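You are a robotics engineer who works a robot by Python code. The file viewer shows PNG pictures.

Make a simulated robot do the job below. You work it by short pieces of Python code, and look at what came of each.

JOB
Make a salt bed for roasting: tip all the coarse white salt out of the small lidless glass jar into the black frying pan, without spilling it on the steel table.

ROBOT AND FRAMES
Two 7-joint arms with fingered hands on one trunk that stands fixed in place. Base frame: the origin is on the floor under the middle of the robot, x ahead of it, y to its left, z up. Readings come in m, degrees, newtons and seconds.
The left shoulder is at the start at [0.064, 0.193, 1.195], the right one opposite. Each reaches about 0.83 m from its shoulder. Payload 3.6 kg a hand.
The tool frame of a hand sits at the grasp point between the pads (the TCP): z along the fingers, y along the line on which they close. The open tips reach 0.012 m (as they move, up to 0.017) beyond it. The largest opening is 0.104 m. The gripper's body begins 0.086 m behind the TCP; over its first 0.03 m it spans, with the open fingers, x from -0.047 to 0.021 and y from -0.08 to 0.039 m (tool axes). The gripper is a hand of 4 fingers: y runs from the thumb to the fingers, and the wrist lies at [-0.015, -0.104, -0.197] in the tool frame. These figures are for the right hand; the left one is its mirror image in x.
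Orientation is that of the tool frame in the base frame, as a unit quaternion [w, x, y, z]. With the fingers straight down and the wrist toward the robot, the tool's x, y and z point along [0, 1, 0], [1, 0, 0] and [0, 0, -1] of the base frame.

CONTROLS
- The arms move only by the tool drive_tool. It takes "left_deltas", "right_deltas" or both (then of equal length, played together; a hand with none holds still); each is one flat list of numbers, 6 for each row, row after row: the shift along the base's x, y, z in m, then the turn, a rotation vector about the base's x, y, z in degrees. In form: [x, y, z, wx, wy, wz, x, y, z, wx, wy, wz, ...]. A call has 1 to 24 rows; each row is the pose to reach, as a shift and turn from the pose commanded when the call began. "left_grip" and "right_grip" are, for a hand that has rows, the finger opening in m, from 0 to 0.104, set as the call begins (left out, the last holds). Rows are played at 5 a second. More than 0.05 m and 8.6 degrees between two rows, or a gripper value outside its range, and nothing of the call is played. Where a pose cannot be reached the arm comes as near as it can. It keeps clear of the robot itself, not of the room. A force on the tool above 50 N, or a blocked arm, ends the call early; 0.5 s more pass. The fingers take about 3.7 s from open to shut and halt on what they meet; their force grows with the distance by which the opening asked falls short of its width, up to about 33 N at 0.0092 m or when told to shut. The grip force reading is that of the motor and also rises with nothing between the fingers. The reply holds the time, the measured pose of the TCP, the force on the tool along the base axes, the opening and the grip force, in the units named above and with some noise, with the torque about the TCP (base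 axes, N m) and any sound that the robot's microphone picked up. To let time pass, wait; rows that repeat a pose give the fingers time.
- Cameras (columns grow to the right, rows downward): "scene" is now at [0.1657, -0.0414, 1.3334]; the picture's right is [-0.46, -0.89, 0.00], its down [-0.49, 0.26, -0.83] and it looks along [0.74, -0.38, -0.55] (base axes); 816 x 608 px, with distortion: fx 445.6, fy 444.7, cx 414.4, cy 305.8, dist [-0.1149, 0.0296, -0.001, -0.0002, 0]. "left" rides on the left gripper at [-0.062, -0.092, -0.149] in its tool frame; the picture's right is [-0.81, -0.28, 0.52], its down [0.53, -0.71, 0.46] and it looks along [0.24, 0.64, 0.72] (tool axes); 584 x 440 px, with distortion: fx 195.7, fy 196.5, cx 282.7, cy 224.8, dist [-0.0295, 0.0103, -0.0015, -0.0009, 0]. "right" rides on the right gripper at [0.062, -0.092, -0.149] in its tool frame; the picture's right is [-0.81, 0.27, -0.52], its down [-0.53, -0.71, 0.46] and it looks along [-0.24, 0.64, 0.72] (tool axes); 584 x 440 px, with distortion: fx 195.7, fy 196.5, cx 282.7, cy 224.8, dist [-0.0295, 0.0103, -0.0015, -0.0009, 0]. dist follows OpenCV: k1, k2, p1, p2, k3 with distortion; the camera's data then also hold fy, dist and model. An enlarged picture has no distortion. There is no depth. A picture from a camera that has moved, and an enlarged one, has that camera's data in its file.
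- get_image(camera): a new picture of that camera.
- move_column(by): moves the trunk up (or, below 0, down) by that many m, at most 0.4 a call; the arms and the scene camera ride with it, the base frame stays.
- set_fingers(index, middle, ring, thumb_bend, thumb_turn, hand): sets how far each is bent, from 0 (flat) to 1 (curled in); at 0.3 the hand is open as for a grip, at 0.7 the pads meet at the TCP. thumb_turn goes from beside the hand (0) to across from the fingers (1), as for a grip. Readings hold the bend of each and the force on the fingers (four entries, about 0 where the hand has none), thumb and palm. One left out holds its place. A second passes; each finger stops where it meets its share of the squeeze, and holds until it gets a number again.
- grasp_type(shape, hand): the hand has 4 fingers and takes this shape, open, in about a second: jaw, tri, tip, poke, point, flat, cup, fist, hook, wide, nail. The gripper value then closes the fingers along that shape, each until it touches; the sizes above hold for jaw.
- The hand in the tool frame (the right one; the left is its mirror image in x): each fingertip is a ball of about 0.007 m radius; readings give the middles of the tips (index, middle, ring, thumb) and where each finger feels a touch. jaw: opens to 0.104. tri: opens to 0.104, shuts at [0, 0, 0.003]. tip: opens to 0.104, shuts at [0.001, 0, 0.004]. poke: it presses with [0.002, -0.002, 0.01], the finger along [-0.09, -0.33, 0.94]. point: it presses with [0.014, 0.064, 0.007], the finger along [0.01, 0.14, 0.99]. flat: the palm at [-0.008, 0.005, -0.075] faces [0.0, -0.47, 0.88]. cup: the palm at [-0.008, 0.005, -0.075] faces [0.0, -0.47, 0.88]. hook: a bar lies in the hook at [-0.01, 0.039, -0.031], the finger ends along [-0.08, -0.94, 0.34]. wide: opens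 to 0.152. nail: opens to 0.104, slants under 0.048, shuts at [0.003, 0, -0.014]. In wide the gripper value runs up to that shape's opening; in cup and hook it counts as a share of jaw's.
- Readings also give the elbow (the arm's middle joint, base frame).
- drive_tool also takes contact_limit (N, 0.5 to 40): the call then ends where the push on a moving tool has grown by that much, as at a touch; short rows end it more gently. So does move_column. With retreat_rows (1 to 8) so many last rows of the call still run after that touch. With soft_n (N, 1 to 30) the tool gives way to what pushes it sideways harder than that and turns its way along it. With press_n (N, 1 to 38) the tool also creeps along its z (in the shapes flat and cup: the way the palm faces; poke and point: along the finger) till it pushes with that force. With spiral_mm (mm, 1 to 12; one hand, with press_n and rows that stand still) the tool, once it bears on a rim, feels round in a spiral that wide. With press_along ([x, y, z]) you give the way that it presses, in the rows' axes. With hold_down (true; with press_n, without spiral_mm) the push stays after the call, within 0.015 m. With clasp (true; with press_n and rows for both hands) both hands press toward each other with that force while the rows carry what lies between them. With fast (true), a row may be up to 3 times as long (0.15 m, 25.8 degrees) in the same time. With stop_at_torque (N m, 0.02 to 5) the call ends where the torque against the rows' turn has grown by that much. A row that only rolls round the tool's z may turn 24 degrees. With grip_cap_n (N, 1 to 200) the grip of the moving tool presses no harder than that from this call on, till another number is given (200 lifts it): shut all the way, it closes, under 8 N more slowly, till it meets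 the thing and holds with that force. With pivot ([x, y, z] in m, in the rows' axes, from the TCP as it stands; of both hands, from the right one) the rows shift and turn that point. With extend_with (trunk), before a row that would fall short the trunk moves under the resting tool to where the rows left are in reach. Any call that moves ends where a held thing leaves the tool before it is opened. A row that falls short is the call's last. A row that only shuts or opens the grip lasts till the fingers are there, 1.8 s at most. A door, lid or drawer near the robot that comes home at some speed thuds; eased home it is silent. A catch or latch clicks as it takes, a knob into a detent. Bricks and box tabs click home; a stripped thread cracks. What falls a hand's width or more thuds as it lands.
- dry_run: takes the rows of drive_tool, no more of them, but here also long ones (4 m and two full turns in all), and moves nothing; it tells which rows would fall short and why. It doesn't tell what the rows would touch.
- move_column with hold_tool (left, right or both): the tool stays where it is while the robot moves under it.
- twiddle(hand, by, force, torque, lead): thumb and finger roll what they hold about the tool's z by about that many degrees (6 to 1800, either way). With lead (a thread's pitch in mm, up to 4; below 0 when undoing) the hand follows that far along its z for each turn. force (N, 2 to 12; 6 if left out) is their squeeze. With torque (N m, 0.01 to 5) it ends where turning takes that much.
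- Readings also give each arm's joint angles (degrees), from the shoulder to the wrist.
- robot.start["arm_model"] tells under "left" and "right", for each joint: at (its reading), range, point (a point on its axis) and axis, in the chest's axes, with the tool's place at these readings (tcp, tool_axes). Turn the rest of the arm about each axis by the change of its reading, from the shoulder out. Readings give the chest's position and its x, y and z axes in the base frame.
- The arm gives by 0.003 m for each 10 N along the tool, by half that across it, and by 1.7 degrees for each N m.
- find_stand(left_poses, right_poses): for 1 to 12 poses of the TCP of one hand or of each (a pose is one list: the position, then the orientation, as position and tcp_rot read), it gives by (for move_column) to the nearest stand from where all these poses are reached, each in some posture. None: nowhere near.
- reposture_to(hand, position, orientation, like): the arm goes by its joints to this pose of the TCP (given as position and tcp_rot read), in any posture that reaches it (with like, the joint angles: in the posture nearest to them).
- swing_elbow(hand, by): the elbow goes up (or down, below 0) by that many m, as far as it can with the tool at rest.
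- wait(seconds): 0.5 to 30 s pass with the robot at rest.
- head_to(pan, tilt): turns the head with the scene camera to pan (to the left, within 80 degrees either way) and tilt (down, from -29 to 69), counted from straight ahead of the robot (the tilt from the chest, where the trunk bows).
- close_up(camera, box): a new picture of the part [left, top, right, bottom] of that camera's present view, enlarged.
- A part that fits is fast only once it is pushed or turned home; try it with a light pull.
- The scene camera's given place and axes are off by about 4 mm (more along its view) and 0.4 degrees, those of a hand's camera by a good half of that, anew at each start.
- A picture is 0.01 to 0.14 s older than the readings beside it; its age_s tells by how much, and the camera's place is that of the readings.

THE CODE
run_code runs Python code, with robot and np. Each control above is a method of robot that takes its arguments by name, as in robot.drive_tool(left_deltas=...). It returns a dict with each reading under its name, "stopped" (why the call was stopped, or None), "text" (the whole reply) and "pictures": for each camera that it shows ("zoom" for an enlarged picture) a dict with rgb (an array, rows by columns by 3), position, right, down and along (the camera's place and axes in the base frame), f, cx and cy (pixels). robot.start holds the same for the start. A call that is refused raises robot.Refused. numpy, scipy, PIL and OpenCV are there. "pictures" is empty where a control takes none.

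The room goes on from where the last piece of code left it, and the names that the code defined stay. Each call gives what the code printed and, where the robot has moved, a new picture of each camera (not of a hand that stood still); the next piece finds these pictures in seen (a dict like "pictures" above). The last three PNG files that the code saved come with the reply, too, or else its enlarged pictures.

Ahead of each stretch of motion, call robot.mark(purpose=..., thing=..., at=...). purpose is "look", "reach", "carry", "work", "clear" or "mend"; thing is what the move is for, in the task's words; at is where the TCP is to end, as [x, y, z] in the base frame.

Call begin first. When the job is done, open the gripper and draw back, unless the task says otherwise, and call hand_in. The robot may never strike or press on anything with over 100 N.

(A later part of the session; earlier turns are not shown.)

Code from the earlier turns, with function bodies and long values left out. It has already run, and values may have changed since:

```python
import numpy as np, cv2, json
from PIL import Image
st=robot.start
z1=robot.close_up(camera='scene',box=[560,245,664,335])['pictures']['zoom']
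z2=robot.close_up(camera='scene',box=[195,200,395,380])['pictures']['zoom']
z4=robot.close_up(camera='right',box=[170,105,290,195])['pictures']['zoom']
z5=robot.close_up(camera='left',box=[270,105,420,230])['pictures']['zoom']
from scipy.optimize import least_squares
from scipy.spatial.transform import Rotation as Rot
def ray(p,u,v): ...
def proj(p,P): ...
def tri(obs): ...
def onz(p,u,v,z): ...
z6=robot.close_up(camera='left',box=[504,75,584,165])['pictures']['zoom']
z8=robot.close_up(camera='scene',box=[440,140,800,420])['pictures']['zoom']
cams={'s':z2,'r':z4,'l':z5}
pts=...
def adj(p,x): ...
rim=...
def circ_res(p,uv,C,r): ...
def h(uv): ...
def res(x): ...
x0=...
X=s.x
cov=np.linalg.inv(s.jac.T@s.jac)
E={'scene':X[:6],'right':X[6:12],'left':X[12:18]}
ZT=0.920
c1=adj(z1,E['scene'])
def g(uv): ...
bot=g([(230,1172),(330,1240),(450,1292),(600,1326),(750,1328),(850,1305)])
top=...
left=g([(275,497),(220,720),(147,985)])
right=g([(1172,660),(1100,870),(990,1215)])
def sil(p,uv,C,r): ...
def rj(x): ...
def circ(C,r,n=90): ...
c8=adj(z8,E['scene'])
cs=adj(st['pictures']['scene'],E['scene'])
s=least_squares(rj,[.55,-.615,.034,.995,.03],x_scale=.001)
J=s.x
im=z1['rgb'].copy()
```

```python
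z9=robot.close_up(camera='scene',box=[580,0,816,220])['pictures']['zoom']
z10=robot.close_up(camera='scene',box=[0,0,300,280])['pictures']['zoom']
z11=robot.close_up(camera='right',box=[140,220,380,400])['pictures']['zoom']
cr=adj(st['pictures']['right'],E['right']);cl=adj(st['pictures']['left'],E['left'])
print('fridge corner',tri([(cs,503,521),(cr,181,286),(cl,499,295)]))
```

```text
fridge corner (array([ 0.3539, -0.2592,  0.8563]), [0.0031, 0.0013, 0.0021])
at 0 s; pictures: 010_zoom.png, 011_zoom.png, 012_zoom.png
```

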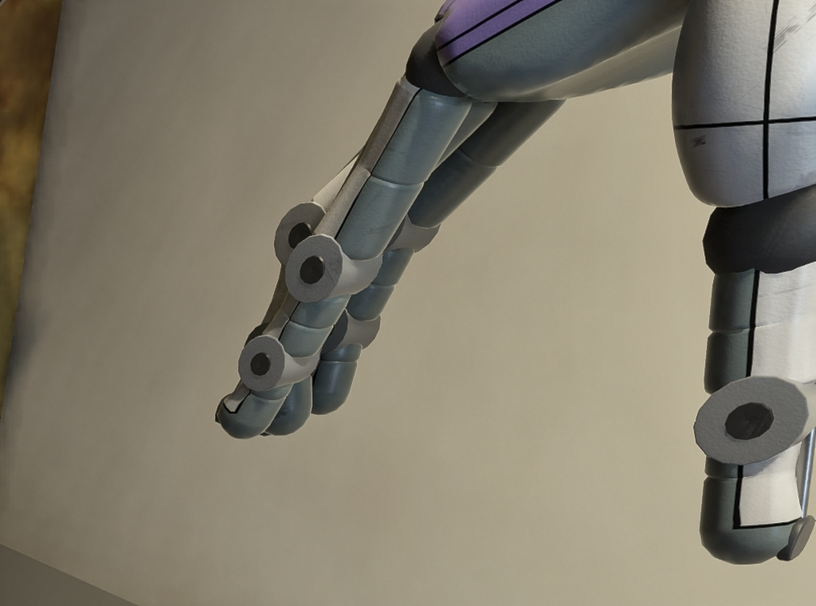

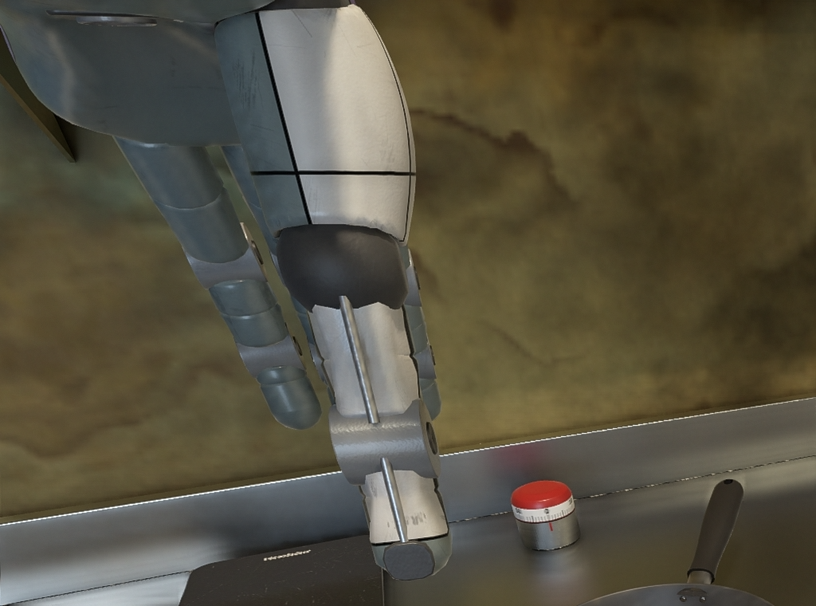

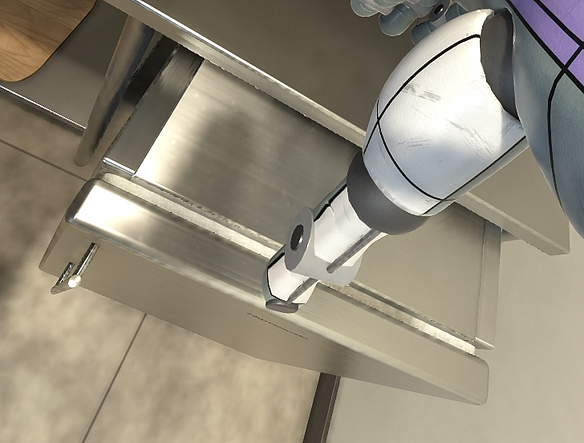

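```python
M=st['arm_model']['right'];q0=np.array(M['at']);lim=np.array(M['range'])
Cp=np.array(st['chest position']);Ca=np.array(st['chest axes']).T
def fk(q,Cp=Cp,Ca=Ca):
    R=np.eye(3);t=np.zeros(3);ps=[]
    for i in range(7):
        p=np.array(M['point'][i]);a=np.array(M['axis'][i]);a=a/np.linalg.norm(a)
        ps.append(Cp+Ca@(R@p+t))
        Ri=Rot.from_rotvec(a*np.radians(q[i]-q0[i])).as_matrix()
        t=t+R@(p-Ri@p);R=R@Ri
    return Cp+Ca@(R@np.array(M['tcp'])+t),Ca@R@np.array(M['tool_axes']).T,np.array(ps)
def ik(P,R,qi,w=1e-4):
    def r(q):
        p,Rr,_=fk(q);return np.r_[(p-P)*10,Rot.from_matrix(Rr@R.T).as_rotvec()*2,(q-qi)*w]
    s=least_squares(r,np.clip(qi,lim[:,0]+2.1,lim[:,1]-2.1),bounds=(lim[:,0]+2,lim[:,1]-2),max_nfev=60)
    return s.x,np.linalg.norm(s.fun[:6])
def RV(v):return Rot.from_rotvec(np.radians(np.array(v,float))).as_matrix()
def q2R(q):return Rot.from_quat([q[1],q[2],q[3],q[0]]).as_matrix()
def R2q(R):
    x,y,z,w=Rot.from_matrix(R).as_quat();return [w,x,y,z]
Rside=np.array([[0,0,1],[0,-1,0],[1,0,0]],float).T
def Rg(yaw,pitch):return RV([0,0,yaw])@RV([0,pitch,0])@Rside
print(fk(q0))
rng=np.random.default_rng(0)
for yaw in(0,):
  for k in range(16):
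    qi=q0 if k==0 else rng.uniform(lim[:,0],lim[:,1])
    q,e=ik(np.array([.547,-.603,.963]),Rg(yaw,10),qi)
    if e<.01:print(k,q.round(),fk(q)[2][3])
```

```text
(array([ 0.3062, -0.3301,  1.2609]), array([[ 0.0004,  1.    ,  0.0002],
       [ 1.    , -0.0004,  0.    ],
       [ 0.    ,  0.0002, -1.    ]]), array([[ 0.0647, -0.1249,  1.1944],
       [ 0.0647, -0.1929,  1.1944],
       [ 0.0551, -0.285 ,  1.2084],
       [ 0.0486, -0.4976,  1.2657],
       [ 0.1019, -0.4642,  1.339 ],
       [ 0.2017, -0.345 ,  1.4583],
       [ 0.2348, -0.345 ,  1.4143]]))
0 [  49.    8.   56.   89. -154.   34. -136.] [ 0.2009 -0.2585  0.92  ]
1 [ 104.   82. -119.   89.  153.   51.   40.] [ 0.1276 -0.4987  1.1676]
2 [  70.   -1.   80.   89. -151.   46. -170.] [ 0.2867 -0.2162  0.9745]
3 [  65.    0.   74.   89. -151.   43. -163.] [ 0.2668 -0.2225  0.9568]
4 [ 19.  50.  12.  89. -22. -30. 158.] [ 0.068  -0.4345  0.9949]
5 [  39.   16.   43.   89. -162.   29. -111.] [ 0.1513 -0.2999  0.9129]
6 [  39.   16.   43.   89. -162.   29. -111.] [ 0.1513 -0.2999  0.9129]
7 [  45.   11.   50.   89. -156.   32. -126.] [ 0.1799 -0.2744  0.9147]
8 [  94.   83. -107.   89.  -28.  -51. -142.] [ 0.1231 -0.4991  1.1622]
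9 [  59.   83.  -67.   89.  -29.  -48. -147.] [ 0.1104 -0.4989  1.1448]
10 [ 20.  45.  16.  89. 162.  29. -33.] [ 0.072  -0.4183  0.9768]
11 [ 33.  23.  36.  89.   9. -26.  90.] [ 0.1224 -0.3313  0.9193]
12 [ 24.  36.  23.  89.  -9. -26. 127.] [ 0.0851 -0.3869  0.9492]
13 [  86.   -1.   98.   89. -154.   54.  170.] [ 0.3343 -0.2146  1.0362]
at 0 s; pictures: none, as the robot has not moved
```

```python
from scipy.spatial.transform import Slerp
PAN=np.array([.740,-.130]);JH=.080
RG=Rg(0,10)
OFF=np.array([.004,0,.043])  # TCP in jar frame (origin at base centre)
def pour_pose(th,lip,psi=30,phi=-52):
    Rj=RV([0,0,psi])@RV([-th,0,0])@RV([0,0,-phi])
    lj=RV([0,0,phi])@np.array([0,.028,JH])
    return np.array(lip)+Rj@(OFF-lj),Rj@RG
def rows_from(P0,R0,poses):
    out=[]
    for P,R in poses: out+=list(np.array(P)-P0)+list(np.degrees(Rot.from_matrix(R@R0.T).as_rotvec()))
    return [float(x) for x in out]
def dens(poses,dp=.02,da=5):
    out=[]
    for (P0,R0),(P1,R1) in zip(poses[:-1],poses[1:]):
        rv=Rot.from_matrix(R1@R0.T).as_rotvec()
        n=int(max(1,np.ceil(np.linalg.norm(P1-P0)/dp),np.ceil(np.degrees(np.linalg.norm(rv))/da)))
        for i in range(1,n+1):out.append((P0+(P1-P0)*i/n,Rot.from_rotvec(rv*i/n).as_matrix()@R0))
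    return out
P0=np.array(st['right_position']);R0=q2R(st['right_tcp_rot'])
PG=np.r_[J[:2],ZT]+OFF
def lipat(back,z,psi=30):
    d=np.array([-np.sin(np.radians(psi)),np.cos(np.radians(psi))]);return np.r_[PAN-d*back,z]
keys=[(P0,R0),(PG+[-.11,0,.04],RG),(PG,RG),(PG+[0,0,.08],RG),pour_pose(0,lipat(.10,1.08)),pour_pose(45,lipat(.04,1.04)),pour_pose(90,lipat(.02,.985)),pour_pose(120,lipat(.015,.97)),pour_pose(145,lipat(.015,.975)),pour_pose(165,lipat(.02,.995))]
def track(keys,q):
    for a,b in zip(keys[:-1],keys[1:]):
        em=0
        for P,R in dens([a,b]):
            q,e=ik(P,R,q);em=max(em,e)
        ps=fk(q)[2]
        print(b[0],q.round(),round(em,3),'elb',ps[3],'wr',ps[5],'cam',b[0]+b[1]@[.062,-.092,-.149])
track(keys,q0)
print(np.degrees(Rot.from_matrix(RG@R0.T).as_rotvec()))
print(robot.dry_run(right_deltas=rows_from(P0,R0,keys[1:]))['text'])
```

```text
[ 0.4364 -0.6034  1.003 ] [  44.    4.   69.  110. -146.   54. -140.] 0.0 elb [ 0.1734 -0.2429  0.9048] wr [ 0.2394 -0.499   1.0225] cam [ 0.3004 -0.5114  1.0899]
[ 0.5464 -0.6034  0.963 ] [  54.    5.   62.   89. -152.   37. -146.] 0.0 elb [ 0.223  -0.2442  0.9289] wr [ 0.3494 -0.499   0.9825] cam [ 0.4104 -0.5114  1.0499]
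[ 0.5464 -0.6034  1.043 ] [  63.    5.   63.   98. -162.   50. -142.] 0.013 elb [ 0.2631 -0.2437  0.9573] wr [ 0.3487 -0.5     1.0612] cam [ 0.4104 -0.5114  1.1299]
[ 0.8046 -0.2369  1.043 ] [  91.   22.  -11.   28.  -90.   51. -170.] 0.483 elb [ 0.3419 -0.3023  1.0976] wr [ 0.6201 -0.3815  1.0875] cam [ 0.6945 -0.3587  1.1299]
[ 0.784  -0.2013  1.0314] [  93.   36.  -56.   57.  -90.   27. -170.] 0.473 elb [ 0.3174 -0.3559  1.1064] wr [ 0.6031 -0.3125  1.1227] cam [ 0.6358 -0.2571  1.1286]
[ 0.7706 -0.1781  1.0098] [ 103.   39.  -84.   67. -133.   10. -152.] 0.317 elb [ 0.3178 -0.3688  1.138 ] wr [ 0.5846 -0.263   1.1008] cam [ 0.5919 -0.181   1.0604]
[ 0.7594 -0.1587  1.01  ] [  86.   36.  -60.   77. -162.   23. -170.] 0.104 elb [ 0.3048 -0.3549  1.0749] wr [ 0.5579 -0.215   1.0886] cam [ 0.5739 -0.1498  1.0103]
[ 0.7501 -0.1425  1.0196] [ 105.   38.  -87.   80. -162.   26. -170.] 0.532 elb [ 0.3244 -0.3616  1.147 ] wr [ 0.556  -0.19    1.1198] cam [ 0.5692 -0.1416  0.9773]
[ 0.7449 -0.1336  1.0372] [ 121.   33. -108.   83. -162.   33. -170.] 0.803 elb [ 0.3406 -0.3403  1.212 ] wr [ 0.5494 -0.1509  1.1461] cam [ 0.574  -0.15    0.9663]
[ 61.8604 -61.8604 -73.7223]
right hand would fall short: row 4, 5, 6, 7, 8, 9 (row 4: joint 7 at its end (1 is at the shoulder); short by 0.083 m and 16.0 degrees; another posture of the arm reaches the last pose; with extend_with the robot looks for a place from which the rows are in reach)
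right fingertips at the last pose, as now bent (base frame): [[0.769, -0.08, 1.041], [0.77, -0.082, 1.058], [0.766, -0.083, 1.075], [0.723, -0.187, 1.029]]
at 0 s; pictures: scene
```

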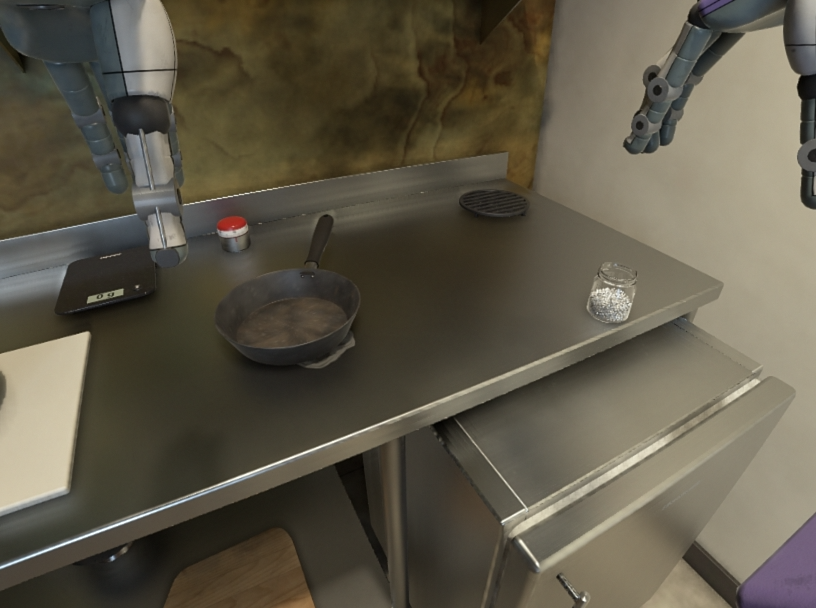

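```python
for qi in ([19,50,12,89,-22,-30,158],[20,45,16,89,162,29,-33],[24,36,23,89,-9,-26,127],[33,23,36,89,9,-26,90]):
    print(qi);track(keys[2:],np.array(qi,float));track([keys[2],keys[1]],np.array(qi,float))
```

```text
[19, 50, 12, 89, -22, -30, 158]
[ 0.5464 -0.6034  1.043 ] [ 14.  61.  16.  98.  -8. -39. 155.] 0.0 elb [ 0.0618 -0.47    1.0481] wr [ 0.3494 -0.499   1.0624] cam [ 0.4104 -0.5114  1.1299]
[ 0.8046 -0.2369  1.043 ] [104.  24. -91.  11.   2.  49. 165.] 0.412 elb [ 0.3547 -0.2937  1.1318] wr [ 0.6226 -0.3869  1.074 ] cam [ 0.6945 -0.3587  1.1299]
[ 0.784  -0.2013  1.0314] [109.  29. -96.  30.  -9.  34. 135.] 0.374 elb [ 0.3486 -0.3198  1.1564] wr [ 0.633  -0.3468  1.1094] cam [ 0.6358 -0.2571  1.1286]
[ 0.7706 -0.1781  1.0098] [ 116.   38. -110.   67.  -25.   -7.  117.] 0.0 elb [ 0.3271 -0.3639  1.1863] wr [ 0.5846 -0.2631  1.1007] cam [ 0.5919 -0.181   1.0604]
[ 0.7594 -0.1587  1.01  ] [ 124.   33. -127.   79.  -25.  -31.   99.] 0.0 elb [ 0.3376 -0.3454  1.2152] wr [ 0.552  -0.2066  1.079 ] cam [ 0.5739 -0.1498  1.0103]
[ 0.7501 -0.1425  1.0196] [ 126.   28. -135.   83.  -25.  -47.   82.] 0.0 elb [ 0.3496 -0.3197  1.2247] wr [ 0.531  -0.1702  1.0557] cam [ 0.5692 -0.1416  0.9773]
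[ 0.7449 -0.1336  1.0372] [ 127.   23. -140.   84.  -27.  -56.   68.] 0.0 elb [ 0.357  -0.2998  1.2304] wr [ 0.5223 -0.1551  1.0419] cam [ 0.574  -0.15    0.9663]
[ 0.4364 -0.6034  1.003 ] [-14.  48.  38. 110. -13. -31. 156.] 0.0 elb [-0.0429 -0.4351  1.0272] wr [ 0.2394 -0.499   1.0224] cam [ 0.3004 -0.5114  1.0899]
[20, 45, 16, 89, 162, 29, -33]
[ 0.5464 -0.6034  1.043 ] [-51.  89.  52.  98. 162.  46.  21.] 0.025 elb [ 0.0859 -0.5052  1.1809] wr [ 0.3486 -0.5     1.0595] cam [ 0.4104 -0.5114  1.1299]
[ 0.8046 -0.2369  1.043 ] [-64. 145.  54.  39.  40.  36. 151.] 0.549 elb [ 0.3339 -0.3525  1.1785] wr [ 0.6066 -0.3864  1.0875] cam [ 0.6945 -0.3587  1.1299]
[ 0.784  -0.2013  1.0314] [-64. 145.  67.  45.  15.  24. 123.] 0.512 elb [ 0.3356 -0.35    1.1838] wr [ 0.6158 -0.3407  1.1119] cam [ 0.6358 -0.2571  1.1286]
[ 0.7706 -0.1781  1.0098] [-61. 143.  65.  67. -37.  -8. 133.] 0.1 elb [ 0.3291 -0.361   1.1952] wr [ 0.5846 -0.2631  1.1007] cam [ 0.5919 -0.181   1.0604]
[ 0.7594 -0.1587  1.01  ] [-59. 145.  59.  79. -23. -29.  93.] 0.0 elb [ 0.3347 -0.3515  1.2038] wr [ 0.552  -0.2066  1.079 ] cam [ 0.5739 -0.1498  1.0103]
[ 0.7501 -0.1425  1.0196] [-64. 145.  64.  84. -27. -41.  67.] 0.044 elb [ 0.3353 -0.3505  1.1826] wr [ 0.5291 -0.1748  1.0586] cam [ 0.5692 -0.1416  0.9773]
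[ 0.7449 -0.1336  1.0372] [-64. 145.  63.  87. -33. -46.  52.] 0.12 elb [ 0.3351 -0.3507  1.182 ] wr [ 0.5172 -0.1676  1.0512] cam [ 0.574  -0.15    0.9663]
[ 0.4364 -0.6034  1.003 ] [-18.  51.  38. 110. 162.  33. -15.] 0.0 elb [-0.0443 -0.447   1.047 ] wr [ 0.2395 -0.4989  1.0225] cam [ 0.3004 -0.5114  1.0899]
[24, 36, 23, 89, -9, -26, 127]
[ 0.5464 -0.6034  1.043 ] [ 23.  45.  24.  98.   0. -38. 126.] 0.0 elb [ 0.0816 -0.4234  0.9828] wr [ 0.3495 -0.499   1.0624] cam [ 0.4104 -0.5114  1.1299]
[ 0.8046 -0.2369  1.043 ] [ 105.   24. -101.   11.   12.   49.  164.] 0.412 elb [ 0.3547 -0.2937  1.1318] wr [ 0.6226 -0.3869  1.074 ] cam [ 0.6945 -0.3587  1.1299]
[ 0.784  -0.2013  1.0314] [ 111.   29. -103.   30.    0.   34.  131.] 0.374 elb [ 0.3497 -0.319   1.1621] wr [ 0.633  -0.3468  1.1094] cam [ 0.6358 -0.2571  1.1286]
[ 0.7706 -0.1781  1.0098] [ 115.   38. -108.   67.  -18.   -6.  108.] 0.0 elb [ 0.3262 -0.3651  1.1819] wr [ 0.5846 -0.2631  1.1007] cam [ 0.5919 -0.181   1.0604]
[ 0.7594 -0.1587  1.01  ] [ 120.   35. -120.   79.  -23.  -29.   92.] 0.0 elb [ 0.3339 -0.3531  1.2004] wr [ 0.552  -0.2066  1.079 ] cam [ 0.5739 -0.1498  1.0103]
[ 0.7501 -0.1425  1.0196] [ 122.   31. -127.   83.  -26.  -45.   76.] 0.0 elb [ 0.3452 -0.3317  1.208 ] wr [ 0.531  -0.1702  1.0557] cam [ 0.5692 -0.1416  0.9773]
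[ 0.7449 -0.1336  1.0372] [ 124.   27. -133.   84.  -30.  -54.   63.] 0.0 elb [ 0.3527 -0.3148  1.2137] wr [ 0.5223 -0.1551  1.0419] cam [ 0.574  -0.15    0.9663]
[ 0.4364 -0.6034  1.003 ] [ -2.  37.  41. 110.   2. -30. 128.] 0.0 elb [-0.027  -0.3964  0.9745] wr [ 0.2395 -0.499   1.0224] cam [ 0.3004 -0.5114  1.0899]
[33, 23, 36, 89, 9, -26, 90]
[ 0.5464 -0.6034  1.043 ] [ 36.  28.  36.  98.  10. -40.  91.] 0.0 elb [ 0.1348 -0.3529  0.9343] wr [ 0.3495 -0.4989  1.0624] cam [ 0.4104 -0.5114  1.1299]
[ 0.8046 -0.2369  1.043 ] [ 98.  20. -14.  11. 103. -53.  -8.] 0.412 elb [ 0.3547 -0.2937  1.1318] wr [ 0.6226 -0.3868  1.074 ] cam [ 0.6945 -0.3587  1.1299]
[ 0.784  -0.2013  1.0314] [ 93.  21. -22.  30.  90. -47. -28.] 0.374 elb [ 0.3484 -0.2935  1.1074] wr [ 0.6329 -0.3467  1.1094] cam [ 0.6358 -0.2571  1.1286]
[ 0.7706 -0.1781  1.0098] [ 79.  28. -34.  67.  55. -30. -19.] 0.0 elb [ 0.3071 -0.3231  1.0445] wr [ 0.5846 -0.263   1.1007] cam [ 0.5919 -0.181   1.0604]
[ 0.7594 -0.1587  1.01  ] [ 72.  25. -33.  79.  22. -28. -18.] 0.0 elb [ 0.2901 -0.3088  1.0102] wr [ 0.552  -0.2066  1.0789] cam [ 0.5739 -0.1498  1.0103]
[ 0.7501 -0.1425  1.0196] [ 67.  21. -33.  83.  -1. -25. -25.] 0.0 elb [ 0.2775 -0.2919  0.9868] wr [ 0.531  -0.1702  1.0557] cam [ 0.5692 -0.1416  0.9773]
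[ 0.7449 -0.1336  1.0372] [ 65.  20. -34.  84. -16. -21. -32.] 0.0 elb [ 0.2715 -0.2845  0.9776] wr [ 0.5223 -0.155   1.0418] cam [ 0.574  -0.15    0.9663]
[ 0.4364 -0.6034  1.003 ] [ 12.  24.  47. 110.  21. -34.  92.] 0.0 elb [ 0.0191 -0.3405  0.9218] wr [ 0.2395 -0.4989  1.0224] cam [ 0.3004 -0.5114  1.0899]
at 0 s; pictures: none, as the robot has not moved
```

```python
def sup_pose(th,back,z,psi=35,phi=0):
    d=np.array([np.sin(np.radians(psi)),-np.cos(np.radians(psi))]);lip=np.r_[PAN-d*back,z]
    Rj=RV([0,0,psi])@RV([th,0,0])@RV([0,0,-phi])
    lj=RV([0,0,phi])@np.array([0,-.028,JH])
    return lip+Rj@(OFF-lj),Rj@RG
for psi in (20,35,50):
    ks=keys[:4]+[sup_pose(0,.05,1.09,psi),sup_pose(45,.035,1.05,psi),sup_pose(90,.02,1.0,psi),sup_pose(120,.015,.975,psi),sup_pose(145,.015,.975,psi),sup_pose(165,.015,.99,psi)]
    print(psi);track(ks,q0)
    print(robot.dry_run(right_deltas=rows_from(P0,R0,ks[1:]+ks[-2:0:-1]))['text'])
def pp(th,back,z,psi):return pour_pose(th,lipat(back,z,psi),psi)
kp=keys[1:4]+[pp(0,.14,1.085,-8),pp(45,.05,1.045,3),pp(90,.02,.985,10),pp(120,.015,.97,15),pp(145,.015,.975,18),pp(165,.015,.995,20)]
for qi in([-2,37,41,110,2,-30,128],[12,24,47,110,21,-34,92]):
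    print();track(kp,np.array(qi,float))
```

```text
4.    5.   62.   89. -152.   37. -146.] 0.0 elb [ 0.223  -0.2442  0.9289] wr [ 0.3494 -0.499   0.9825] cam [ 0.4104 -0.5114  1.0499]
[ 0.5464 -0.6034  1.043 ] [  63.    5.   63.   98. -162.   50. -142.] 0.013 elb [ 0.2631 -0.2437  0.9573] wr [ 0.3487 -0.5     1.0612] cam [ 0.4104 -0.5114  1.1299]
[ 0.7171 -0.0553  1.053 ] [  53.  -21.   11.   81. -162.   11. -136.] 0.847 elb [ 0.2253 -0.0865  0.9473] wr [ 0.5093 -0.1125  0.9967] cam [ 0.5578 -0.0154  1.1399]
[ 0.7161 -0.0526  1.0436] [  99.   26.  -78.   89. -159.   71.   17.] 0.987 elb [ 0.3478 -0.3024  1.1169] wr [ 0.5105 -0.0634  1.1313] cam [ 0.5871 -0.0957  1.1702]
[ 0.7243 -0.0751  1.028 ] [  91.   33.  -62.   84. -127.   49.   18.] 0.0 elb [ 0.3217 -0.3389  1.0905] wr [ 0.5459 -0.1607  1.1325] cam [ 0.6262 -0.2033  1.12  ]
[ 0.7325 -0.0976  1.0177] [ 83.  33. -50.  73. -95.  42.   3.] 0.0 elb [ 0.3067 -0.3422  1.0627] wr [ 0.5711 -0.2299  1.0985] cam [ 0.6462 -0.2581  1.054 ]
[ 0.7392 -0.1161  1.0214] [ 78.  28. -36.  62. -73.  47.  -8.] 0.0 elb [ 0.3034 -0.3247  1.04  ] wr [ 0.5873 -0.2744  1.0653] cam [ 0.6543 -0.2803  1.0029]
[ 0.7446 -0.131   1.033 ] [ 77.  24. -28.  53. -60.  53.  -9.] 0.0 elb [ 0.3067 -0.3082  1.0322] wr [ 0.5959 -0.2979  1.0412] cam [ 0.6549 -0.2821  0.9728]
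right hand would fall short: row 4, 5, 6, 7, 8, 9, 10, 11, 12, 15, 16, 17 (row 4: joint 5 at its end (1 is at the shoulder); short by 0.554 m and 21.0 degrees; another posture of the arm reaches the last pose; with extend_with the robot looks for a place from which the rows are in reach)
right fingertips at the last pose, as now bent (base frame): [[0.439, -0.66, 1.009], [0.437, -0.661, 0.992], [0.431, -0.661, 0.976], [0.437, -0.543, 1.003]]
35
[ 0.4364 -0.6034  1.003 ] [  44.    4.   69.  110. -146.   54. -140.] 0.0 elb [ 0.1734 -0.2429  0.9048] wr [ 0.2394 -0.499   1.0225] cam [ 0.3004 -0.5114  1.0899]
[ 0.5464 -0.6034  0.963 ] [  54.    5.   62.   89. -152.   37. -146.] 0.0 elb [ 0.223  -0.2442  0.9289] wr [ 0.3494 -0.499   0.9825] cam [ 0.4104 -0.5114  1.0499]
[ 0.5464 -0.6034  1.043 ] [  63.    5.   63.   98. -162.   50. -142.] 0.013 elb [ 0.2631 -0.2437  0.9573] wr [ 0.3487 -0.5     1.0612] cam [ 0.4104 -0.5114  1.1299]
[ 0.6985 -0.0638  1.053 ] [  52.  -21.   12.   93. -162.   31. -135.] 0.465 elb [ 0.2178 -0.087   0.9424] wr [ 0.4879 -0.1401  1.0321] cam [ 0.5344 -0.0664  1.1399]
[ 0.6968 -0.0614  1.0436] [ 142.   22. -141.   96. -154.   34.   59.] 0.582 elb [ 0.3406 -0.2945  1.3026] wr [ 0.5011 -0.125   1.1313] cam [ 0.5834 -0.1364  1.1702]
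[ 0.7106 -0.081   1.028 ] [ 121.   38. -110.   79.  -70.   22.  -15.] 0.0 elb [ 0.3271 -0.3636  1.208 ] wr [ 0.5605 -0.2099  1.1325] cam [ 0.6491 -0.2302  1.12  ]
[ 0.7243 -0.1006  1.0177] [103.  36. -84.  59. -40.  43. -37.] 0.0 elb [ 0.3281 -0.3529  1.1377] wr [ 0.6027 -0.2702  1.0985] cam [ 0.6825 -0.278   1.054 ]
[ 0.7357 -0.1168  1.0214] [ 99.  27. -75.  34. -25.  64. -37.] 0.0 elb [ 0.3449 -0.3092  1.1162] wr [ 0.6299 -0.309   1.0653] cam [ 0.6961 -0.2974  1.0029]
[ 0.7447 -0.1297  1.033 ] [ 99.  18. -70.  11. -17.  79. -31.] 0.081 elb [ 0.3602 -0.2617  1.1163] wr [ 0.6333 -0.3252  1.0442] cam [ 0.6972 -0.2989  0.9728]
right hand would fall short: row 4, 5, 6, 7, 8, 9, 10, 11, 14, 15, 16, 17 (row 4: joint 5 at its end (1 is at the shoulder); short by 0.501 m and 34.0 degrees; another posture of the arm reaches the last pose; with extend_with the robot looks for a place from which the rows are in reach)
right fingertips at the last pose, as now bent (base frame): [[0.439, -0.66, 1.009], [0.437, -0.661, 0.992], [0.431, -0.661, 0.976], [0.437, -0.543, 1.003]]
50
[ 0.4364 -0.6034  1.003 ] [  44.    4.   69.  110. -146.   54. -140.] 0.0 elb [ 0.1734 -0.2429  0.9048] wr [ 0.2394 -0.499   1.0225] cam [ 0.3004 -0.5114  1.0899]
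[ 0.5464 -0.6034  0.963 ] [  54.    5.   62.   89. -152.   37. -146.] 0.0 elb [ 0.223  -0.2442  0.9289] wr [ 0.3494 -0.499   0.9825] cam [ 0.4104 -0.5114  1.0499]
[ 0.5464 -0.6034  1.043 ] [  63.    5.   63.   98. -162.   50. -142.] 0.013 elb [ 0.2631 -0.2437  0.9573] wr [ 0.3487 -0.5     1.0612] cam [ 0.4104 -0.5114  1.1299]
[ 0.6828 -0.0768  1.053 ] [  54.  -21.   15.   99. -162.   49. -136.] 0.061 elb [ 0.2263 -0.0884  0.9472] wr [ 0.478  -0.1665  1.0672] cam [ 0.5249 -0.1218  1.1399]
[ 0.6806 -0.0749  1.0436] [  68.   23.  -26.   95. -142.   64.  -51.] 0.102 elb [ 0.2803 -0.3037  0.9958] wr [ 0.508  -0.1871  1.1313] cam [ 0.5904 -0.1768  1.1702]
[ 0.6989 -0.0903  1.028 ] [  78.   18.  -16.   68. -114.   80.  -46.] 0.0 elb [ 0.3175 -0.2794  1.0307] wr [ 0.5873 -0.2537  1.1325] cam [ 0.6781 -0.2503  1.12  ]
[ 0.7173 -0.1057  1.0177] [  93.   13.  -10.   27. -103.   88.  -50.] 0.0 elb [ 0.3574 -0.2581  1.1037] wr [ 0.6437 -0.301   1.0984] cam [ 0.7228 -0.2878  1.054 ]
[ 0.7324 -0.1184  1.0214] [ 99.  13. -12.  11. -89.  89. -41.] 0.274 elb [ 0.3644 -0.2591  1.1313] wr [ 0.6413 -0.3203  1.0731] cam [ 0.7409 -0.303   1.0029]
[ 0.7445 -0.1285  1.033 ] [ 97.  14. -14.  11. -75.  90. -26.] 0.453 elb [ 0.3613 -0.264   1.1228] wr [ 0.6354 -0.3298  1.0566] cam [ 0.7424 -0.3043  0.9728]
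right hand would fall short: row 4, 5, 6, 7, 8, 9, 10, 11, 12 (row 4: the arm would meet the robot's body; short by 0.243 m and 24.0 degrees; another posture of the arm reaches the last pose; with extend_with the robot looks for a place from which the rows are in reach)
right fingertips at the last pose, as now bent (base frame): [[0.439, -0.66, 1.009], [0.437, -0.661, 0.992], [0.431, -0.661, 0.976], [0.437, -0.543, 1.003]]

[ 0.5464 -0.6034  0.963 ] [ 24.  36.  23.  89.  -9. -26. 126.] 0.0 elb [ 0.0848 -0.3865  0.9489] wr [ 0.3495 -0.499   0.9824] cam [ 0.4104 -0.5114  1.0499]
[ 0.5464 -0.6034  1.043 ] [ 23.  45.  24.  98.   1. -38. 125.] 0.0 elb [ 0.0822 -0.4223  0.9817] wr [ 0.3495 -0.499   1.0624] cam [ 0.4104 -0.5114  1.1299]
[ 0.7195 -0.2936  1.048 ] [ 63.  46. -28.  84.  30. -21. 107.] 0.0 elb [ 0.223  -0.4058  1.0277] wr [ 0.5053 -0.3552  1.0674] cam [ 0.5578 -0.3219  1.1349]
[ 0.7474 -0.2235  1.0364] [ 84.  44. -53.  80.  27. -31.  78.] 0.0 elb [ 0.2796 -0.3915  1.0825] wr [ 0.5467 -0.2845  1.1144] cam [ 0.59   -0.2059  1.1336]
[ 0.7523 -0.1857  1.0098] [ 91.  38. -67.  82.   6. -41.  59.] 0.0 elb [ 0.3077 -0.3624  1.0924] wr [ 0.5485 -0.2019  1.1006] cam [ 0.5834 -0.1272  1.0604]
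[ 0.7513 -0.1628  1.01  ] [ 93.  34. -76.  83.  -8. -46.  46.] 0.0 elb [ 0.3205 -0.3449  1.0962] wr [ 0.5386 -0.1554  1.0789] cam [ 0.5744 -0.1061  1.0103]
[ 0.7472 -0.1443  1.0196] [ 95.  32. -84.  83. -20. -50.  35.] 0.0 elb [ 0.3286 -0.3321  1.0988] wr [ 0.5272 -0.1259  1.0557] cam [ 0.5705 -0.1058  0.9773]
[ 0.7425 -0.1297  1.0372] [ 97.  30. -90.  84. -29. -53.  26.] 0.0 elb [ 0.3341 -0.3254  1.1049] wr [ 0.5195 -0.1122  1.0418] cam [ 0.5713 -0.1161  0.9663]

[ 0.5464 -0.6034  0.963 ] [ 33.  23.  36.  89.   9. -26.  90.] 0.0 elb [ 0.1219 -0.3315  0.9193] wr [ 0.3495 -0.4989  0.9824] cam [ 0.4104 -0.5114  1.0499]
[ 0.5464 -0.6034  1.043 ] [ 36.  28.  36.  98.  10. -40.  91.] 0.0 elb [ 0.1352 -0.3525  0.9342] wr [ 0.3495 -0.4989  1.0624] cam [ 0.4104 -0.5114  1.1299]
[ 0.7195 -0.2936  1.048 ] [ 57.  29.  -4.  84.  41. -32.  74.] 0.0 elb [ 0.2309 -0.3438  0.9758] wr [ 0.5053 -0.3552  1.0674] cam [ 0.5578 -0.3219  1.1349]
[ 0.7474 -0.2235  1.0364] [ 72.  31. -25.  80.  29. -40.  52.] 0.0 elb [ 0.2786 -0.3452  1.0235] wr [ 0.5467 -0.2845  1.1144] cam [ 0.59   -0.2059  1.1336]
[ 0.7523 -0.1857  1.0098] [ 77.  29. -41.  82.   7. -43.  36.] 0.0 elb [ 0.297  -0.3287  1.0338] wr [ 0.5485 -0.2019  1.1006] cam [ 0.5834 -0.1272  1.0604]
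[ 0.7513 -0.1628  1.01  ] [ 79.  28. -52.  83.  -9. -44.  25.] 0.0 elb [ 0.3039 -0.3194  1.0365] wr [ 0.5386 -0.1553  1.0789] cam [ 0.5744 -0.1061  1.0103]
[ 0.7472 -0.1443  1.0196] [ 80.  27. -59.  83. -23. -45.  16.] 0.0 elb [ 0.3075 -0.3135  1.0373] wr [ 0.5272 -0.1259  1.0557] cam [ 0.5705 -0.1058  0.9773]
[ 0.7425 -0.1297  1.0372] [ 82.  27. -66.  84. -33. -45.   8.] 0.0 elb [ 0.3109 -0.3129  1.0423] wr [ 0.5195 -0.1122  1.0418] cam [ 0.5713 -0.1161  0.9663]
at 0 s; pictures: scene
```

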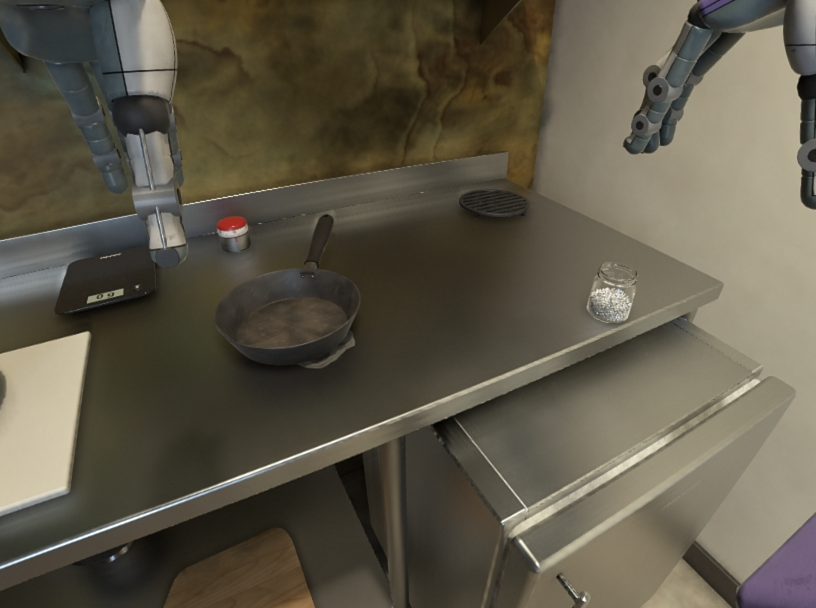

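```python
for PV in ([.40,-.58,1.10],[.42,-.59,1.07]):
  PV=np.array(PV)
  for qi in ([5,35,43,115,10,-45,115],[15,30,45,115,15,-50,100]):
    qv,e=ik(PV,RG,np.array(qi,float));print(PV,qv.round(),e)
    for t in np.linspace(0,1,9):
        p,R,ps=fk(q0+(qv-q0)*t);d=(PV-P0)/np.linalg.norm(PV-P0)
        print('  ',p,round(np.linalg.norm(np.cross(p-P0,d)),3),'elb',ps[3],'wr',ps[5])
```

```text
[ 0.4  -0.58  1.1 ] [ -3.  36.  56. 126.  21. -47. 113.] 1.233102324662657e-05
   [ 0.3062 -0.3301  1.2609] 0.001 elb [ 0.0486 -0.4976  1.2657] wr [ 0.2017 -0.345   1.4583]
   [ 0.3331 -0.229   1.2799] 0.067 elb [ 0.0762 -0.504   1.2296] wr [ 0.2306 -0.3612  1.4285]
   [ 0.3435 -0.1799  1.3443] 0.087 elb [ 0.0932 -0.5049  1.1875] wr [ 0.2538 -0.3791  1.3928]
   [ 0.3649 -0.2042  1.4115] 0.126 elb [ 0.0984 -0.5     1.1422] wr [ 0.27   -0.3979  1.3518]
   [ 0.4023 -0.2829  1.4354] 0.178 elb [ 0.0915 -0.4895  1.0971] wr [ 0.2777 -0.4168  1.3065]
   [ 0.4394 -0.3781  1.3997] 0.197 elb [ 0.0728 -0.4736  1.0554] wr [ 0.2756 -0.4351  1.2583]
   [ 0.4572 -0.4628  1.3194] 0.17 elb [ 0.0437 -0.4524  1.0201] wr [ 0.2628 -0.4516  1.2093]
   [ 0.4458 -0.5303  1.2158] 0.103 elb [ 0.0062 -0.4264  0.9938] wr [ 0.2385 -0.4654  1.1621]
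   [ 0.4  -0.58  1.1 ] 0.0 elb [-0.0369 -0.3959  0.9785] wr [ 0.2031 -0.4755  1.1194]
[ 0.4  -0.58  1.1 ] [  7.  30.  56. 126.  25. -51.  98.] 9.96422630915693e-06
   [ 0.3062 -0.3301  1.2609] 0.001 elb [ 0.0486 -0.4976  1.2657] wr [ 0.2017 -0.345   1.4583]
   [ 0.3298 -0.2265  1.287 ] 0.063 elb [ 0.0772 -0.5044  1.2262] wr [ 0.2258 -0.363   1.4305]
   [ 0.3319 -0.1792  1.3619] 0.079 elb [ 0.0964 -0.5043  1.181 ] wr [ 0.2455 -0.3825  1.3972]
   [ 0.343  -0.2117  1.44  ] 0.127 elb [ 0.105  -0.4975  1.1329] wr [ 0.2596 -0.4027  1.3585]
   [ 0.3738 -0.3029  1.4708] 0.192 elb [ 0.1026 -0.4839  1.0845] wr [ 0.2668 -0.4225  1.3149]
   [ 0.4112 -0.4091  1.4343] 0.217 elb [ 0.0894 -0.4638  1.0389] wr [ 0.2658 -0.4408  1.2673]
   [ 0.435  -0.4961  1.3447] 0.186 elb [ 0.0664 -0.4377  0.9988] wr [ 0.2553 -0.4566  1.2174]
   [ 0.4327 -0.553   1.2274] 0.109 elb [ 0.0354 -0.406   0.9665] wr [ 0.2345 -0.4685  1.1672]
   [ 0.4  -0.58  1.1 ] 0.0 elb [-0.0013 -0.3694  0.9441] wr [ 0.2031 -0.4755  1.1194]
[ 0.42 -0.59  1.07] [ -0.  36.  50. 121.  16. -42. 114.] 7.575905049370358e-06
   [ 0.3062 -0.3301  1.2609] 0.001 elb [ 0.0486 -0.4976  1.2657] wr [ 0.2017 -0.345   1.4583]
   [ 0.3363 -0.2342  1.2793] 0.072 elb [ 0.0763 -0.5041  1.2293] wr [ 0.233  -0.3647  1.4288]
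   [ 0.3528 -0.1887  1.3407] 0.099 elb [ 0.0939 -0.5048  1.1871] wr [ 0.2593 -0.3852  1.3924]
   [ 0.3799 -0.2139  1.4033] 0.136 elb [ 0.1003 -0.4997  1.1417] wr [ 0.2788 -0.4061  1.3495]
   [ 0.4208 -0.2918  1.4226] 0.184 elb [ 0.0949 -0.4889  1.0963] wr [ 0.2898 -0.4265  1.301 ]
   [ 0.4593 -0.3859  1.3831] 0.201 elb [ 0.0783 -0.4726  1.0538] wr [ 0.2909 -0.4455  1.2485]
   [ 0.4777 -0.4703  1.2994] 0.174 elb [ 0.0514 -0.451   1.0173] wr [ 0.2805 -0.4623  1.1939]
   [ 0.4664 -0.5387  1.1917] 0.106 elb [ 0.0163 -0.4245  0.989 ] wr [ 0.258  -0.476   1.1399]
   [ 0.42 -0.59  1.07] 0.0 elb [-0.0246 -0.3936  0.971 ] wr [ 0.2231 -0.4855  1.0894]
[ 0.42 -0.59  1.07] [  9.  29.  51. 121.  22. -45.  98.] 7.627945347529661e-06
   [ 0.3062 -0.3301  1.2609] 0.001 elb [ 0.0486 -0.4976  1.2657] wr [ 0.2017 -0.345   1.4583]
   [ 0.3326 -0.2315  1.2858] 0.068 elb [ 0.0776 -0.5044  1.2257] wr [ 0.2285 -0.3665  1.4307]
   [ 0.3405 -0.1874  1.3576] 0.089 elb [ 0.0973 -0.5042  1.1801] wr [ 0.2513 -0.3889  1.3964]
   [ 0.3576 -0.2205  1.4315] 0.132 elb [ 0.1067 -0.497   1.1315] wr [ 0.2688 -0.4113  1.3555]
   [ 0.3925 -0.3109  1.4582] 0.193 elb [ 0.1052 -0.4828  1.0827] wr [ 0.2793 -0.4327  1.3085]
   [ 0.4317 -0.4164  1.4182] 0.217 elb [ 0.0932 -0.4621  1.0366] wr [ 0.2813 -0.452   1.2565]
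   [ 0.456  -0.5038  1.3249] 0.188 elb [ 0.0716 -0.4352  0.9958] wr [ 0.2732 -0.468   1.201 ]
   [ 0.4535 -0.5618  1.2032] 0.112 elb [ 0.0421 -0.4027  0.9627] wr [ 0.2539 -0.4795  1.1444]
   [ 0.42 -0.59  1.07] 0.0 elb [ 0.0068 -0.3653  0.9392] wr [ 0.2231 -0.4855  1.0894]
at 0 s; pictures: none, as the robot has not moved
```

```python
PV=np.array([.42,-.595,1.06])
qv,e=ik(PV,RG,np.array([-3,39,48,121,14,-41,119.]));print(qv)
robot.mark(purpose='reach',thing='small lidless glass jar',at=[float(x) for x in PG])
def show(r):
    print('stopped',r['stopped']);print('\n'.join(l for l in r['text'].split('\n') if not l.startswith('left')))
r=robot.reposture_to(hand='right',position=[float(x) for x in PV],orientation=[float(x) for x in R2q(RG)],like=[float(x) for x in qv])
show(r)
```

```text
[ -3.6455  37.4921  48.843  118.8049  13.5827 -38.6244 118.729 ]
stopped None
time: 5.7
right_position: [0.4204, -0.5946, 1.0595]
right_tcp_rot: [0.0, 0.767, 0.001, 0.642]
right_contact_force: [-0.3, 0.2, -0.2]
right_moment: [0.04, 0.0, 0.03]
right_finger_gap: 0.1036
right_finger_force: 0.0
right_shape: jaw
right_bend: [0.3, 0.3, 0.3, 0.3, 0.97]
right_finger forces: [0.0, 0.1, 0.1, 0.1, 0.0, 0.0]
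right_fingertips: [[0.0055, 0.058, 0.0026], [-0.0113, 0.0593, 0.0044], [-0.0289, 0.0593, -0.0001], [0.0004, -0.0584, 0.0017]]
right_joint angles: [-20.4, 48.2, 49.0, 118.5, -0.6, -36.1, 147.5]
right_elbow: [-0.0563, -0.4393, 1.048]
trunk travel left (down, up): [-0.427, 0.109]
chest position: [0.0466, -0.0003, 1.2036]
chest axes: [[0.9007, 0.0, -0.4344], [0.0, 1.0, 0.0], [0.4344, 0.0, 0.9007]]
head pan, tilt: [-27.4, 33.6]
at 6 s; pictures: scene, right
```

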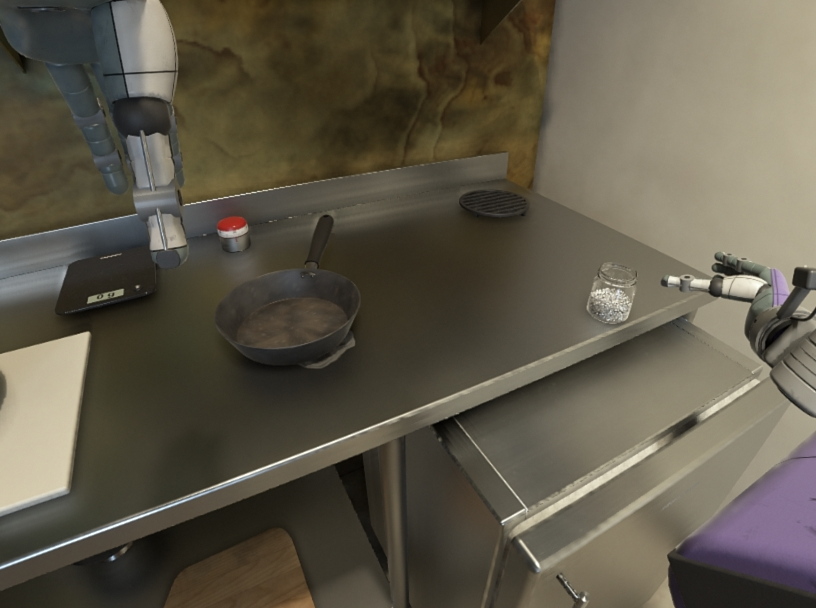

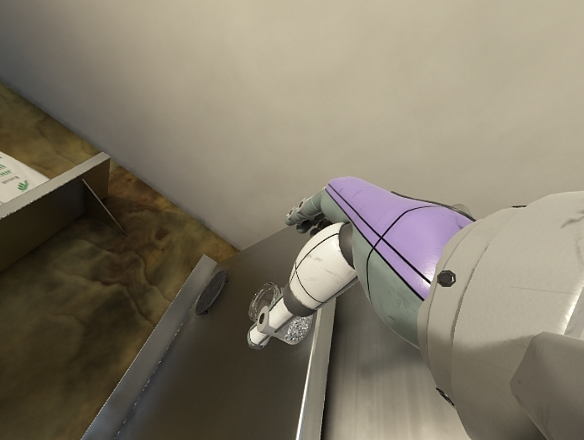

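```python
za=robot.close_up(camera='right',box=[230,270,335,360])['pictures']['zoom']
zb=robot.close_up(camera='scene',box=[650,230,816,400])['pictures']['zoom']
ca=adj(za,E['right'])
def draw_jar(z,c,J,ZT,name,sc=2):
    im=np.array(Image.fromarray(z['rgb']).resize((z['rgb'].shape[1]*sc,z['rgb'].shape[0]*sc),Image.LANCZOS))
    for zz,r in((ZT,J[2]-.003),(ZT+.054,J[2]),(J[3],J[4])):
        for p in (proj(c,circ([J[0],J[1],zz],r,60))+.5)*sc-.5: cv2.circle(im,tuple(int(round(a)) for a in p),1,(255,0,0),-1)
    Image.fromarray(im).save(name)
draw_jar(za,ca,J,ZT,'a.png')
Pc=np.array(r['right_position']);Rc=q2R(r['right_tcp_rot'])
im=zb['rgb'].copy()
for p in proj(adj(zb,E['scene']),Pc+np.array(r['right_fingertips']+[[.062,-.092,-.149]])@Rc.T):cv2.circle(im,tuple(int(round(a)) for a in p),2,(255,0,0),-1)
Image.fromarray(im).resize((1632,1212),Image.LANCZOS).save('b.png')
print(robot.dry_run(right_deltas=rows_from(Pc,Rc,kp+kp[-2::-1]))['text'])
```

```text
every row is in reach
right fingertips at the last pose, as now bent (base frame): [[0.44, -0.662, 1.009], [0.438, -0.663, 0.992], [0.431, -0.663, 0.976], [0.438, -0.545, 1.003]]
at 6 s; pictures: scene, a.png, b.png
```

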